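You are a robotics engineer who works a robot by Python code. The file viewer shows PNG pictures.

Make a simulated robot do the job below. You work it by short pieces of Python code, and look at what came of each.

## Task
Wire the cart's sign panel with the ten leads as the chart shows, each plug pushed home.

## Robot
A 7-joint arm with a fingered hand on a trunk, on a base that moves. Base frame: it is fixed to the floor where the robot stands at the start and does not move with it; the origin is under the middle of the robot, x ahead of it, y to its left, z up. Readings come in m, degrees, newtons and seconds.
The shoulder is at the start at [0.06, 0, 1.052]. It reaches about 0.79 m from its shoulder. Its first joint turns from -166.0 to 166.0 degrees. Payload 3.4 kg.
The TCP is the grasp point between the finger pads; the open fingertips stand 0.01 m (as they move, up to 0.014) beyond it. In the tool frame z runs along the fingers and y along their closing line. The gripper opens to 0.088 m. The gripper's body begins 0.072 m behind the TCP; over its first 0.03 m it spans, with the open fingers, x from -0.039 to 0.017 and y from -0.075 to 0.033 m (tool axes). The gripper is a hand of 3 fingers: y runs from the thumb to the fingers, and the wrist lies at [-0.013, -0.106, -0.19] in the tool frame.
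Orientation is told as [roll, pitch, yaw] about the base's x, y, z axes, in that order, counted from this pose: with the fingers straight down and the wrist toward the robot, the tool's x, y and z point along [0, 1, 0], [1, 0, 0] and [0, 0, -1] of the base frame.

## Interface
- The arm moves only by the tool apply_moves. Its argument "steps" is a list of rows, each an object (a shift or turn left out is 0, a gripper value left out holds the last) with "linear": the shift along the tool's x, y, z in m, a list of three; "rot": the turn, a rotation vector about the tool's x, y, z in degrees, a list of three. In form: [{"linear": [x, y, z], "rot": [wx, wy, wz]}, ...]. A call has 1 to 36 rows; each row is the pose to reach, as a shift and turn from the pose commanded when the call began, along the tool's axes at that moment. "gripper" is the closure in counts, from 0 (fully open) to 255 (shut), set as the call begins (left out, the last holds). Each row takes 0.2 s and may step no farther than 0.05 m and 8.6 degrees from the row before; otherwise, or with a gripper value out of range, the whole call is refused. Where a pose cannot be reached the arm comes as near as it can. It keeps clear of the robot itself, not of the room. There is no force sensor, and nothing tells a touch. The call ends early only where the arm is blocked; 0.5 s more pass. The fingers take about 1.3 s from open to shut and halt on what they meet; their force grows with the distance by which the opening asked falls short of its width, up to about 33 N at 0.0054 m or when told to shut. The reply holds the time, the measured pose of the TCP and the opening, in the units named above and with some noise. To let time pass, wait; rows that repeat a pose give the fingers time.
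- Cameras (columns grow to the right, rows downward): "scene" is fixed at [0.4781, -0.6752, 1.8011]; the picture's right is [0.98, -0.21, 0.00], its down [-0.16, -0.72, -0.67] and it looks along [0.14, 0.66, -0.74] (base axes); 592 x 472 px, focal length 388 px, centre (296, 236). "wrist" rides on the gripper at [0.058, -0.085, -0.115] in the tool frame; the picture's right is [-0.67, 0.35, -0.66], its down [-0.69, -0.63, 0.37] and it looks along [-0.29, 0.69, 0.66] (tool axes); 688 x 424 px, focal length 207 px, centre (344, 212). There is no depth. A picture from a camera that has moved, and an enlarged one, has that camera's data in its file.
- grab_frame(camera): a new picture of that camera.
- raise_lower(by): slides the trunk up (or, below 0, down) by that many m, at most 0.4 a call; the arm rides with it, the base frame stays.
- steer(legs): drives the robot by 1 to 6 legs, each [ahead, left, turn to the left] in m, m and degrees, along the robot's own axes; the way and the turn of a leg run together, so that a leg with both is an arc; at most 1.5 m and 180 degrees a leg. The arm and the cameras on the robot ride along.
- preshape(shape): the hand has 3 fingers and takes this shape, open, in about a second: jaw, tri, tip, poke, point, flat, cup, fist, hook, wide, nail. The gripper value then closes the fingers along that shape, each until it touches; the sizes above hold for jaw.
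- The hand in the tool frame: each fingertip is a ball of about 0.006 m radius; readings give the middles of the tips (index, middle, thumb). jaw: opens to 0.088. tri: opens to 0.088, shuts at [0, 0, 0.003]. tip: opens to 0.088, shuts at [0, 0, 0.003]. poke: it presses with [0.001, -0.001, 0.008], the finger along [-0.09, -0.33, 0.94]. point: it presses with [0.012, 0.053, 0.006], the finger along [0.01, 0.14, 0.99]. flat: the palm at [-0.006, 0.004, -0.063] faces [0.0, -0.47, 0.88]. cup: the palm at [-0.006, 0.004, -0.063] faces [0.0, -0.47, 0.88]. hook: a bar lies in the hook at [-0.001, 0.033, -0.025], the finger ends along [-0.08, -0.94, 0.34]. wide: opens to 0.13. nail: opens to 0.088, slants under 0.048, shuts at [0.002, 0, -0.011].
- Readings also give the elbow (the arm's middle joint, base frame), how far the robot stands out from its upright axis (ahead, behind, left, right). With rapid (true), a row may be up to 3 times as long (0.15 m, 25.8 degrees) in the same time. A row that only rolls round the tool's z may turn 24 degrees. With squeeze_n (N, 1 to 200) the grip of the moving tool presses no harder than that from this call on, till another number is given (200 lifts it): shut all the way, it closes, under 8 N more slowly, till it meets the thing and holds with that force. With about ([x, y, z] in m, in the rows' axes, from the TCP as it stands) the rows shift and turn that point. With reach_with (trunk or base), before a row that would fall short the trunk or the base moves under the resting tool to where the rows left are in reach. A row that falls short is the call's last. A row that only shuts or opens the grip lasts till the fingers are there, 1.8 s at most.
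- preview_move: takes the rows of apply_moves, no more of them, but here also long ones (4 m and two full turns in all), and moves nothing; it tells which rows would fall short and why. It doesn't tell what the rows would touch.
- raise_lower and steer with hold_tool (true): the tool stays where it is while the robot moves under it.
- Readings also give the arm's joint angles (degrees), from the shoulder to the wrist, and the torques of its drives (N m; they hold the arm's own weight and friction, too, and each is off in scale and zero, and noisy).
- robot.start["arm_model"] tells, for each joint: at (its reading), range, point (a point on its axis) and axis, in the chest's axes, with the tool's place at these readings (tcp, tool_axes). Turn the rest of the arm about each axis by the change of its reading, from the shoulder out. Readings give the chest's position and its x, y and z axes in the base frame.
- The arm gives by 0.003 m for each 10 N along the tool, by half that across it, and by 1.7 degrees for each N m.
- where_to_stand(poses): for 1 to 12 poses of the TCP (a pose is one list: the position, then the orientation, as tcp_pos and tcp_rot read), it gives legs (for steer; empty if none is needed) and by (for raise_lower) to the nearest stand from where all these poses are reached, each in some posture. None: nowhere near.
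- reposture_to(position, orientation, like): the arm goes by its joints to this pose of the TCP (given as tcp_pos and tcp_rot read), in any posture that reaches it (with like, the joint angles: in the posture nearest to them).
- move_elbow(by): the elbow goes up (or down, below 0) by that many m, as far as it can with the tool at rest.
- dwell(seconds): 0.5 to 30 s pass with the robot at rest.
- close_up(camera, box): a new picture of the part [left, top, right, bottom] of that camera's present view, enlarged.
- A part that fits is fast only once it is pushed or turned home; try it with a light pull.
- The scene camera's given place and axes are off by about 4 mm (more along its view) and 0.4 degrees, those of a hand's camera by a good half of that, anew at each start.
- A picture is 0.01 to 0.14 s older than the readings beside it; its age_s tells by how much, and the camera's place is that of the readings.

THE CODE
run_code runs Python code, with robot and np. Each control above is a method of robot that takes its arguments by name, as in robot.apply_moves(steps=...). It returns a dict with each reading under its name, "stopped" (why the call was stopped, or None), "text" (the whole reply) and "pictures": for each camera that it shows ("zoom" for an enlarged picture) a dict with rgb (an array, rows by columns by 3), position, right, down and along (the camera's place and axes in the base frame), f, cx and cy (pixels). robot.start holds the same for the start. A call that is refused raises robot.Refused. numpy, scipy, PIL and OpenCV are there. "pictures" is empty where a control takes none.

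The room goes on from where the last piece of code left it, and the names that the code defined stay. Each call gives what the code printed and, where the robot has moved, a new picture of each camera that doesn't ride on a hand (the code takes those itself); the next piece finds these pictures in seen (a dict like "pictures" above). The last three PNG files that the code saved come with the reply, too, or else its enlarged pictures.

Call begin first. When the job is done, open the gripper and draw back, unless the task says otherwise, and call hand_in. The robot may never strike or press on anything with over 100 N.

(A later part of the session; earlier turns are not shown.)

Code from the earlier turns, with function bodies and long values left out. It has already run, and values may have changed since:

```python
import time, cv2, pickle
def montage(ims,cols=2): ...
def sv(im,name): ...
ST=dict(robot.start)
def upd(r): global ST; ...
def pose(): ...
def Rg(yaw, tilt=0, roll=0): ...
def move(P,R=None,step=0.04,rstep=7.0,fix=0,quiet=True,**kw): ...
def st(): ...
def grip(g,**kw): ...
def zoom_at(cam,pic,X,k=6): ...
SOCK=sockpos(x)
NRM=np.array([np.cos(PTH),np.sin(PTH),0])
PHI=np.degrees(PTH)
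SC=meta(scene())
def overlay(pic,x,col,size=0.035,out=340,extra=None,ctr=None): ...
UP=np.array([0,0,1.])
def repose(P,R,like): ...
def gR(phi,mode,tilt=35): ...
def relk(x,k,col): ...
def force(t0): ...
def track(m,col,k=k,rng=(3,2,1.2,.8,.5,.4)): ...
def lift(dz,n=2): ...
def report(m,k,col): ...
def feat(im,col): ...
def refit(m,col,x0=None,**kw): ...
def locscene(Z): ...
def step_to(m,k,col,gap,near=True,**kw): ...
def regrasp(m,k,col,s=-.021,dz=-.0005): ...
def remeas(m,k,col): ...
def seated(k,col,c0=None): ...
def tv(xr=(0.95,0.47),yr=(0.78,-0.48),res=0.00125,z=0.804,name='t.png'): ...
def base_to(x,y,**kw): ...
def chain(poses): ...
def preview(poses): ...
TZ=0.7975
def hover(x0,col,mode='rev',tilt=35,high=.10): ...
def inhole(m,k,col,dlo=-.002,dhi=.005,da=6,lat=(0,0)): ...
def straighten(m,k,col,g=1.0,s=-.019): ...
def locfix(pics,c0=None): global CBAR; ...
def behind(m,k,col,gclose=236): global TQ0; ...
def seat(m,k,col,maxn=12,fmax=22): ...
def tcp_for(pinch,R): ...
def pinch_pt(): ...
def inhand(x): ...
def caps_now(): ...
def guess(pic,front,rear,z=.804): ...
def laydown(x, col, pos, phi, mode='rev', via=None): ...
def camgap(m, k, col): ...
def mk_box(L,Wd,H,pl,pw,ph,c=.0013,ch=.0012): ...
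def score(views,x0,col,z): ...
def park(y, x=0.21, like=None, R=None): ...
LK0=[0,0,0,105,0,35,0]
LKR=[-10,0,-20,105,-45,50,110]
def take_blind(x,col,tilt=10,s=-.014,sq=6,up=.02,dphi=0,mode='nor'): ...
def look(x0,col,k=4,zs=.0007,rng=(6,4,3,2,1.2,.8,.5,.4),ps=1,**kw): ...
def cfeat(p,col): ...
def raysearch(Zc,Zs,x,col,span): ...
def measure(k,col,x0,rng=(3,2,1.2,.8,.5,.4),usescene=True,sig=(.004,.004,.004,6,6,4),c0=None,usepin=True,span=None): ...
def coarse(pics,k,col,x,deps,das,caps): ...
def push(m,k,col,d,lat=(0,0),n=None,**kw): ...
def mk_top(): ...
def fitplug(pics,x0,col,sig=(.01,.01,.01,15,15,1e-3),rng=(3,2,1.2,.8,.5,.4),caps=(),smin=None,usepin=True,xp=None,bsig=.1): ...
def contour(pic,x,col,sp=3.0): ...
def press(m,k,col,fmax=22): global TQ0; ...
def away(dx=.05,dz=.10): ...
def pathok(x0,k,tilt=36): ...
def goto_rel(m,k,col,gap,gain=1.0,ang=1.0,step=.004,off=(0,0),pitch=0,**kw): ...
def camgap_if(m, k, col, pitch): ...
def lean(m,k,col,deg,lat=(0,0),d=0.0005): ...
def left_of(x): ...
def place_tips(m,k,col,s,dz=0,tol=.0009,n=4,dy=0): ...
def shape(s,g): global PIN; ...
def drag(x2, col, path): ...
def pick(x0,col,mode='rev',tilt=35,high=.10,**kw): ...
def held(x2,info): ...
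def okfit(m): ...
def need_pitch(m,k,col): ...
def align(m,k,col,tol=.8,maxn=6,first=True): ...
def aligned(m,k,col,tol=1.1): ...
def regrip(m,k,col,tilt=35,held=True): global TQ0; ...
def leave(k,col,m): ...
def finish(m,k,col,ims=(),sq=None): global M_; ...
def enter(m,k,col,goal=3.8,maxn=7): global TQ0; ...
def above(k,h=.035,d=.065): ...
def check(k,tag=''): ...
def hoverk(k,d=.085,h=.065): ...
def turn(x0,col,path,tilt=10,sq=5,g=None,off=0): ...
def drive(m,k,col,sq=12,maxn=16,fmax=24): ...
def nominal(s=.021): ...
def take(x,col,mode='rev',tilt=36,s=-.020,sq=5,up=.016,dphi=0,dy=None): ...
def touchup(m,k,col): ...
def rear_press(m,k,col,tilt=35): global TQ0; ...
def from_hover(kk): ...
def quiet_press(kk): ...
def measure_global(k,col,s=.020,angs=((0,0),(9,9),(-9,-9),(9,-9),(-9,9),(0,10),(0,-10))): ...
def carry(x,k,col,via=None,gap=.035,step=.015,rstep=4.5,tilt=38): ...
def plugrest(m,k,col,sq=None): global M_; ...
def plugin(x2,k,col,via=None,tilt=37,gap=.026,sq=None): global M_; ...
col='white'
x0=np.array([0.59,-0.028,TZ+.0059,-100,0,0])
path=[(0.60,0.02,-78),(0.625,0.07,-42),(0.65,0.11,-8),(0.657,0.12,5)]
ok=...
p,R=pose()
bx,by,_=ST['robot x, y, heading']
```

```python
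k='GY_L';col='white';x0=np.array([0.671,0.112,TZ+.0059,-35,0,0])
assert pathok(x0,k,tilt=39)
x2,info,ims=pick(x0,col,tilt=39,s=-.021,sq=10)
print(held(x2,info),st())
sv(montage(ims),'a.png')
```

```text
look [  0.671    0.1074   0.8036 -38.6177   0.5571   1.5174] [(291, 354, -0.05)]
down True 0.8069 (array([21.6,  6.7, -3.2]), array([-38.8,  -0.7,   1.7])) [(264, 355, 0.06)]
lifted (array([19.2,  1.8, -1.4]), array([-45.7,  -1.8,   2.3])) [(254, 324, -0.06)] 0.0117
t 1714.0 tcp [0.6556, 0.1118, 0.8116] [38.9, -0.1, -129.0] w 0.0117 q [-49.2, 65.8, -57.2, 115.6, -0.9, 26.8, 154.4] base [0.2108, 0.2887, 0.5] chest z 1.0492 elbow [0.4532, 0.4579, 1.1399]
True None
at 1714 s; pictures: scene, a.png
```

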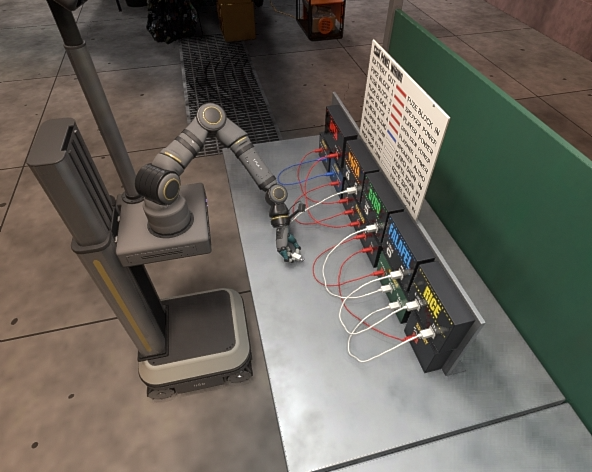

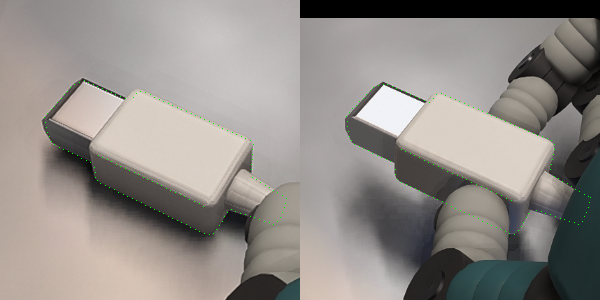

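```python
m=plugin(x2,k,col,via=[(tcp_for([0.68,0.135,0.90],gR(-22,'rev',38)),gR(-22,'rev',38)),(tcp_for([0.76,0.15,0.955],gR(-5,'rev',38)),gR(-5,'rev',38))])
st()
```

```text
t 1719.3 rel [-25.2  -2.8  -3.2  -4.9   0.2   2. ] [(210, 264), (116, 143)] loc 316 inhand [20.7  2.7 -1.4]
t 1720.6 rel [-12.1  -0.5   0.8  -0.6  -0.1   0.6] [(237, 267), (97, 129)] loc 212 inhand [20.9  3.1 -1.1]
t 1721.6 rel [-3.8  0.8  0.  -0.1  0.7  1.1] [(162, 165), (54, 63)] loc 190 inhand [22.1  3.3 -1.6]
t 1722.3 rel [-1.4  0.1  0.9 -0.   0.9  1.1] [(167, 173), (44, 63)] loc 193 inhand [19.9  2.7 -1.2]
t 1723.2 in [ 3.   0.   0.1  0.3 -1.   0.4] [(146, 198), (87, 206)] inhand [20.7  3.9 -2.3] F [-2.  0.  1.]
t 1724.0 in [ 3.3  0.1  0.3 -0.7 -0.6  0.1] [(138, 181), (89, 206)] inhand [20.8  4.3 -2.1] F [-0. -0. -1.]
t 1725.0 in [ 4.   0.6  0.2  1.3 -0.4 -0.4] [(175, 208), (82, 206)] inhand [20.6  1.7 -1.4] F [-2. -2. -1.]
t 1726.0 in [ 6.5  0.2  0.4  0.6  0.6 -0.2] [(154, 178), (92, 206)] inhand [20.1  2.7 -1.7] F [-3.  0. -1.]
t 1726.4 in [ 7.3  0.3  0.4  1.4 -0.3 -0.5] [(159, 190), (83, 206)] inhand [19.1  2.3 -2.3] F [-6. -0. -2.]
t 1727.4 in [8.6 0.6 0.6 1.8 0.5 0.3] [(144, 179), (87, 205)] inhand [18.8  2.4 -0.8] F [-7. -2. -2.]
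t 1728.3 in [ 8.8  0.7  0.5  3.1 -0.3  0.2] [(149, 204), (74, 204)] inhand [14.5  0.6 -2.7] F [-9. -3. -3.]
regrip
t 1733.5 in [8.6 1.  1.1 3.2 3.3 0.4] [(202, 260), (96, 205)] inhand [21.8  7.2  2.9] F [ 2. -2. -1.]
t 1734.1 in [8.6 0.6 0.9 0.6 2.2 0.3] [(206, 262), (107, 206)] inhand [21.4  6.6  2.2] F [ 3. -2. -3.]
t 1734.7 in [8.6 0.8 1.3 0.6 3.4 0.3] [(201, 265), (117, 207)] inhand [22.3  5.1  1.7] F [ 2. -1. -1.]
t 1737.5 in [8.3 0.8 1.2 1.4 3.6 0.7] [(179, 221), (94, 208)] inhand [21.5  4.6  1.3] F [0. 0. 0.]
t 1738.0 in [8.2 1.  1.5 2.2 4.2 0.7] [(193, 235), (86, 208)] inhand [21.5  4.3  1.1] F [-2. -1. -1.]
t 1738.6 in [8.1 1.  1.2 2.2 1.7 0.9] [(190, 235), (86, 208)] inhand [20.7  3.7 -1.7] F [-1. -1. -3.]
t 1739.5 in [ 8.2  0.5  0.5  0.9 -1.1  1.4] [(183, 236), (88, 204)] inhand [19.8  3.2 -1.4] F [-3.  0. -0.]
t 1740.1 in [8.3 0.7 1.1 3.4 2.1 1.2] [(179, 224), (68, 205)] inhand [19.8  2.1 -1.9] F [-8.  1.  0.]
t 1740.6 in [8.4 0.5 0.6 2.5 1.2 1.1] [(169, 227), (79, 206)] inhand [20.   3.3 -2.5] F [-9. -1. -2.]
t 1741.5 in [10.6  0.7  0.7  1.7  0.   1.5] [(180, 225), (85, 204)] inhand [21.1  3.5 -1.6] F [-10.  -3.  -2.]
t 1742.4 in [12.6  0.7  0.7  0.6  0.8  2.9] [(177, 220), (90, 206)] inhand [19.7  4.7 -1.8] F [-13.  -1.  -2.]
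t 1743.1 in [12.9  0.7  0.8  0.3  1.1  3. ] [(148, 181), (79, 208)] inhand [17.7  4.5 -3.2] F [-16.  -0.  -4.]
t 1748.0 in [12.7  0.4  0.6  0.1  0.5  3.2] [(208, 226), (111, 208)] inhand [ 43.    1.8 -24.3] F [ 1. -1. -1.]
t 1748.0 tcp [0.8529, 0.147, 0.9627] [35.2, 0.2, -88.1] w 0.0288 q [-27.0, 44.2, -46.5, 86.5, -13.1, 25.1, 110.6] base [0.2108, 0.2887, 0.5] chest z 1.0493 elbow [0.4591, 0.3591, 1.2179]
at 1748 s; pictures: scene, a.png
```

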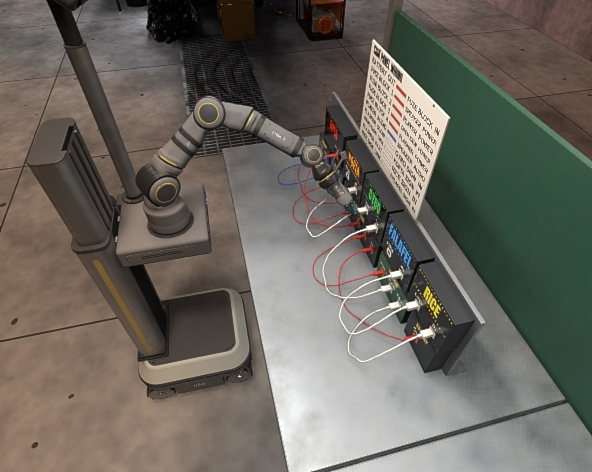

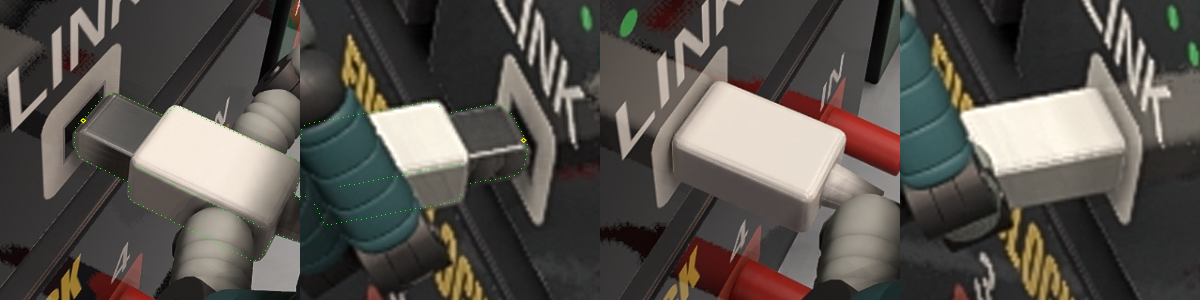

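```python
away()
p,R=pose();move([0.66,0.2,1.14],R)
base_to(0.10,0.15)
bx,by,_=ST['robot x, y, heading']
repose(np.array([bx+.42,by-.0,1.2]),Rg(0,0),LK0)
a=robot.close_up(camera='scene',box=[345,30,475,225])['pictures']['zoom']['rgb'];sv(a,'a.png')
b=robot.close_up(camera='scene',box=[260,100,430,270])['pictures']['zoom']['rgb'];sv(b,'b.png')
c=robot.close_up(camera='scene',box=[300,200,480,380])['pictures']['zoom']['rgb'];sv(c,'c.png')
```

```text
t 1756.2 tcp [0.5183, 0.1526, 1.1998] [-0.3, -0.1, 0.2] w 0.0288 q [-0.2, -17.8, -2.5, 99.2, 0.5, 61.6, -2.5] base [0.0993, 0.1527, 0.2] chest z 1.0507 elbow [0.1116, 0.1492, 1.3114]
at 1756 s; pictures: scene, a.png, b.png, c.png
```

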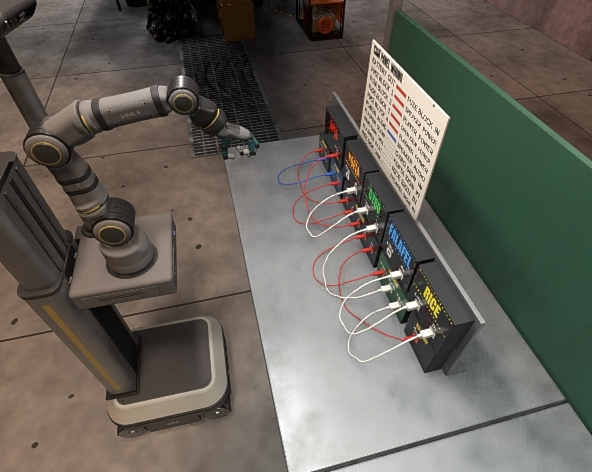

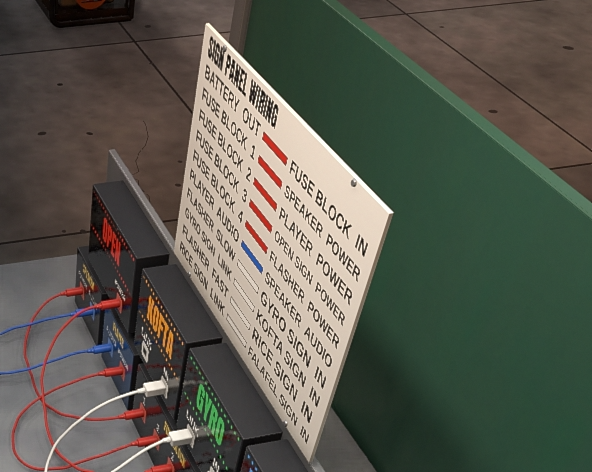

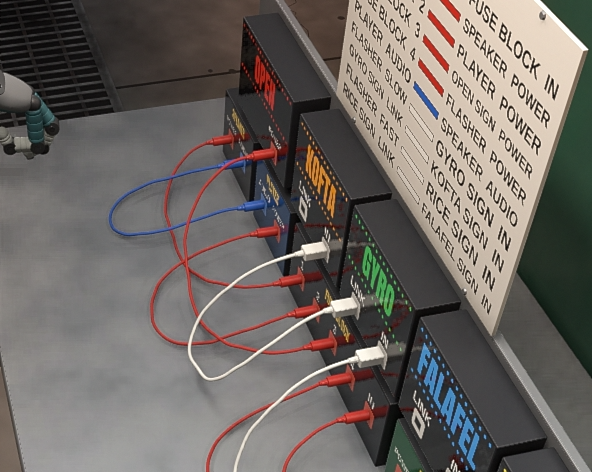

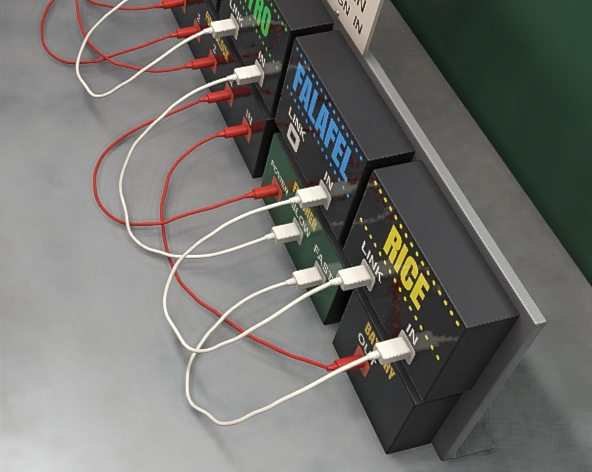

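```python
keys=[k for k in SOCK if k not in('KO_L','FA_L')]
ims=[]
for k in keys:
    Zs=zoom_at('scene',SC,SOCK[k],6)
    x=np.r_[SOCK[k]-.0003*NRM,PHI,1,0]
    im=overlay(Zs,x,None,.028,280,ctr=SOCK[k]-.012*NRM).copy()
    cv2.putText(im,k,(3,270),0,.6,(0,255,0),2);ims.append(im)
sv(montage(ims[:10],5),'a.png');sv(montage(ims[10:],5),'b.png')
```

```text
at 1756 s; pictures: a.png, b.png
```

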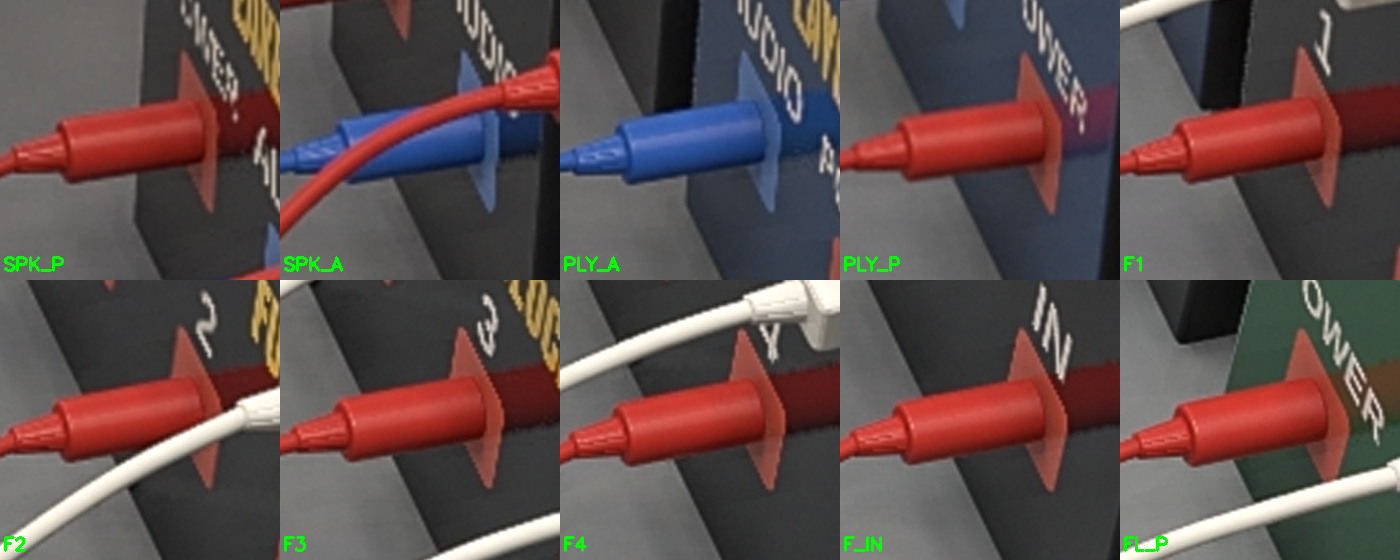

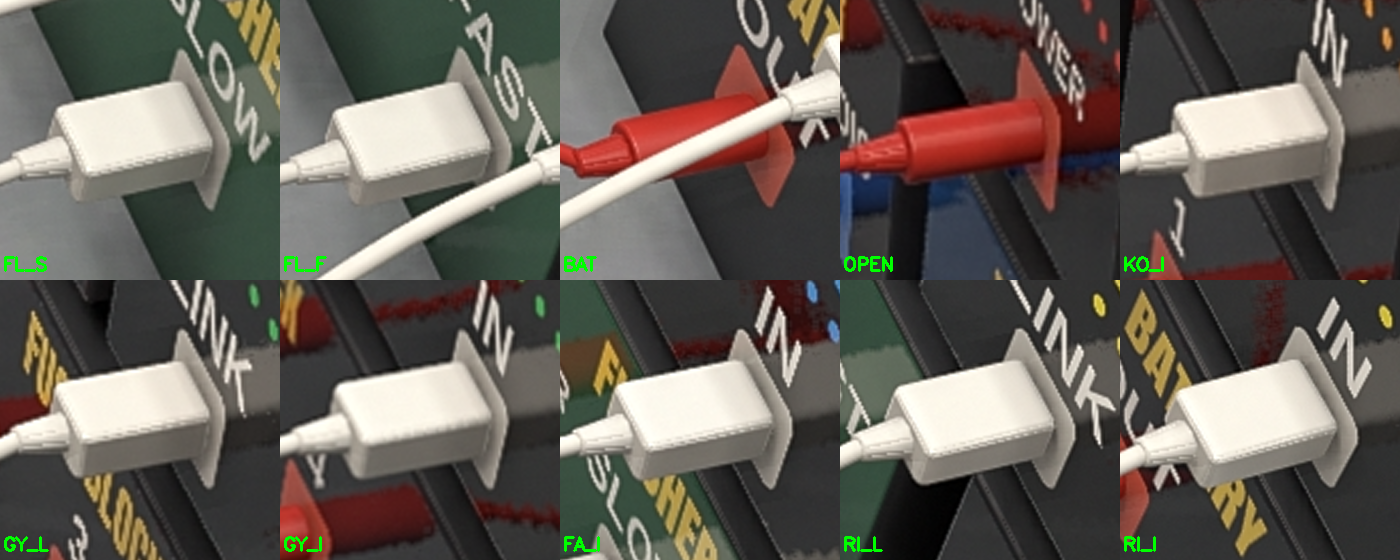

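```python
base_to(0.20,0.30)
bx,by,_=ST['robot x, y, heading']
repose(np.array([bx+.47,by-.05,1.14]),Rg(-90,-30),LKR)
ims=[]
for k in ['KO_I','GY_L','GY_I']:
    hoverk(k);im,r=check(k);ims.append(im)
p,R=pose();move(p-0.08*NRM+0.08*UP,R)
base_to(0.20,-0.05)
for k in ['FA_I','RI_L','RI_I']:
    hoverk(k);im,r=check(k);ims.append(im)
p,R=pose();move(p-0.08*NRM+0.08*UP,R)
sv(cv2.resize(np.hstack(ims),None,fx=1.25,fy=1.25),'a.png')
```

```text
t 1760.5 tcp [0.6743, 0.2462, 1.1401] [30.2, -0.2, -90.1] w 0.0288 q [-13.8, -7.2, -3.9, 106.5, -47.0, 66.9, 124.5] base [0.2043, 0.2965, 0.2] chest z 1.0514 elbow [0.2616, 0.2959, 1.3123]
KO_I gap 1.0 [ 0.3  0.7 -0.1  0.6  1.7] [(259, 290), (165, 197)]
GY_L gap 0.7 [0.6 0.4 0.2 0.4 2.6] [(274, 287), (171, 208)]
GY_I gap 0.7 [0.4 0.3 0.2 0.2 1.2] [(271, 288), (188, 220)]
FA_I gap 1.0 [ 0.4  0.4  0.1 -0.4 -0.1] [(240, 290), (203, 241)]
RI_L gap 0.9 [ 0.4  0.8  0.3  1.  -0.9] [(218, 291), (200, 259)]
RI_I gap 1.3 [ 0.3  0.7  1.5  0.3 -2.4] [(189, 290), (245, 275)]
at 1774 s; pictures: scene, a.png
```

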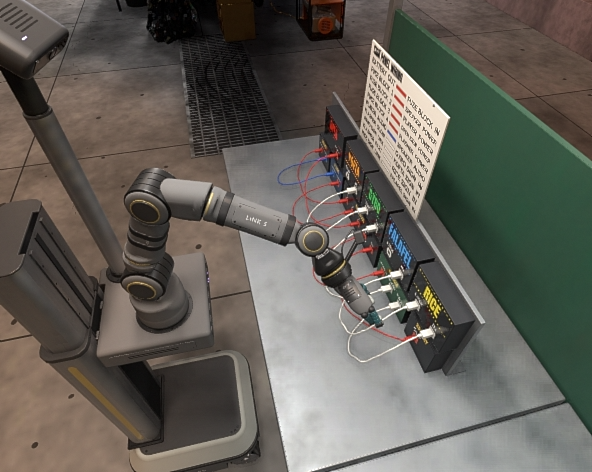

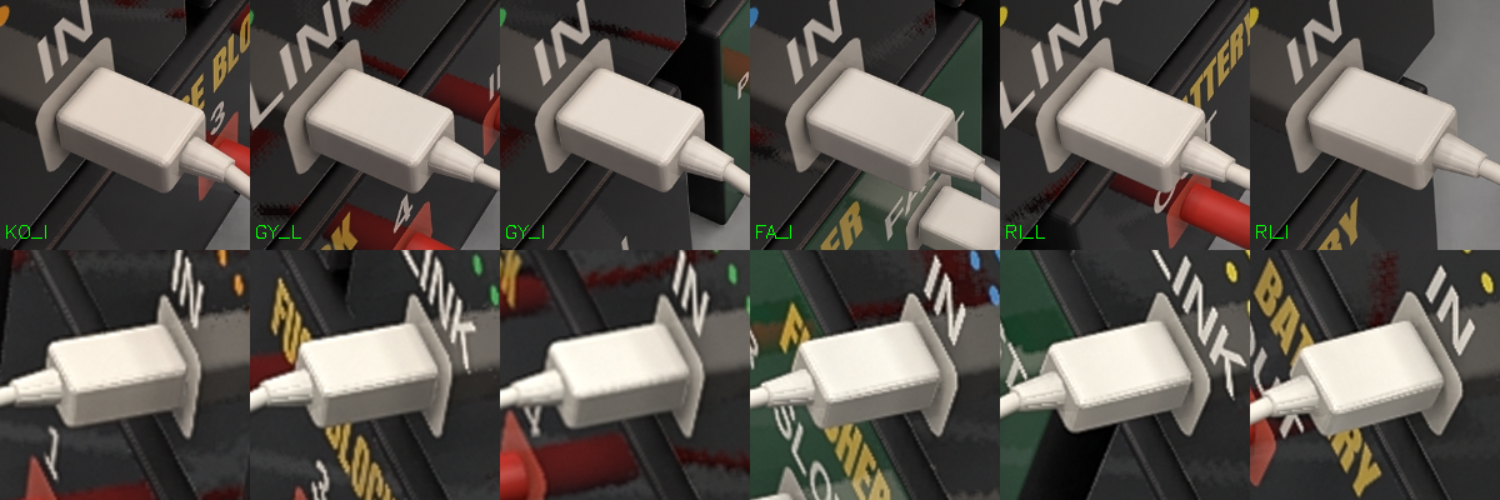

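```python
p,R=pose();move([0.66,-0.12,1.15],R)
base_to(0.03,0.0)
bx,by,_=ST['robot x, y, heading']
repose(np.array([bx+.42,by,1.18]),Rg(0,0),LK0)
upd(robot.preshape(shape='jaw'));grip(0)
upd(robot.dwell(seconds=3));st()
c=robot.close_up(camera='scene',box=[230,80,500,390])['pictures']['zoom']['rgb'];sv(c,'c.png')
```

```text
t 1780.5 tcp [0.4532, 0.0008, 1.1792] [0.2, 0.0, -0.1] w 0.0288 q [-0.2, -18.8, -2.7, 104.0, 0.7, 57.8, -2.3] base [0.0332, 0.0012, 0.5] chest z 1.0512 elbow [0.0401, -0.0002, 1.3108]
t 1784.8 tcp [0.4533, 0.0007, 1.179] [0.2, 0.0, -0.2] w 0.0814 q [-0.3, -18.8, -2.7, 104.0, 0.7, 57.8, -2.2] base [0.0332, 0.0012, 0.5] chest z 1.0512 elbow [0.0401, -0.0002, 1.3108]
at 1785 s; pictures: scene, c.png
```

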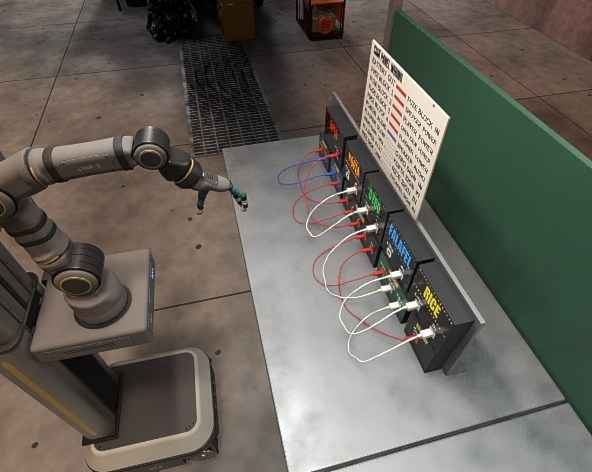

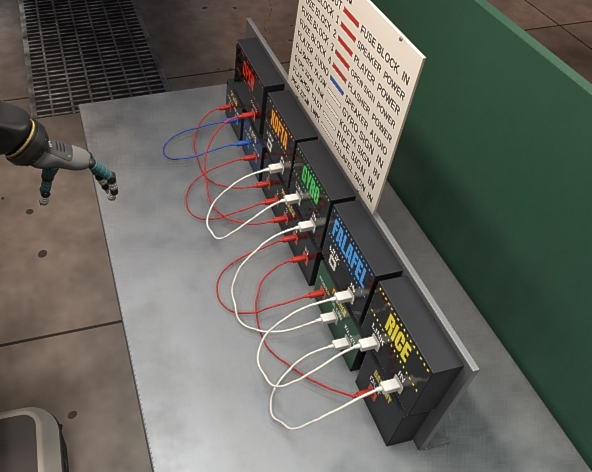

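Request:
hand_in()

```text
Handed in.
```

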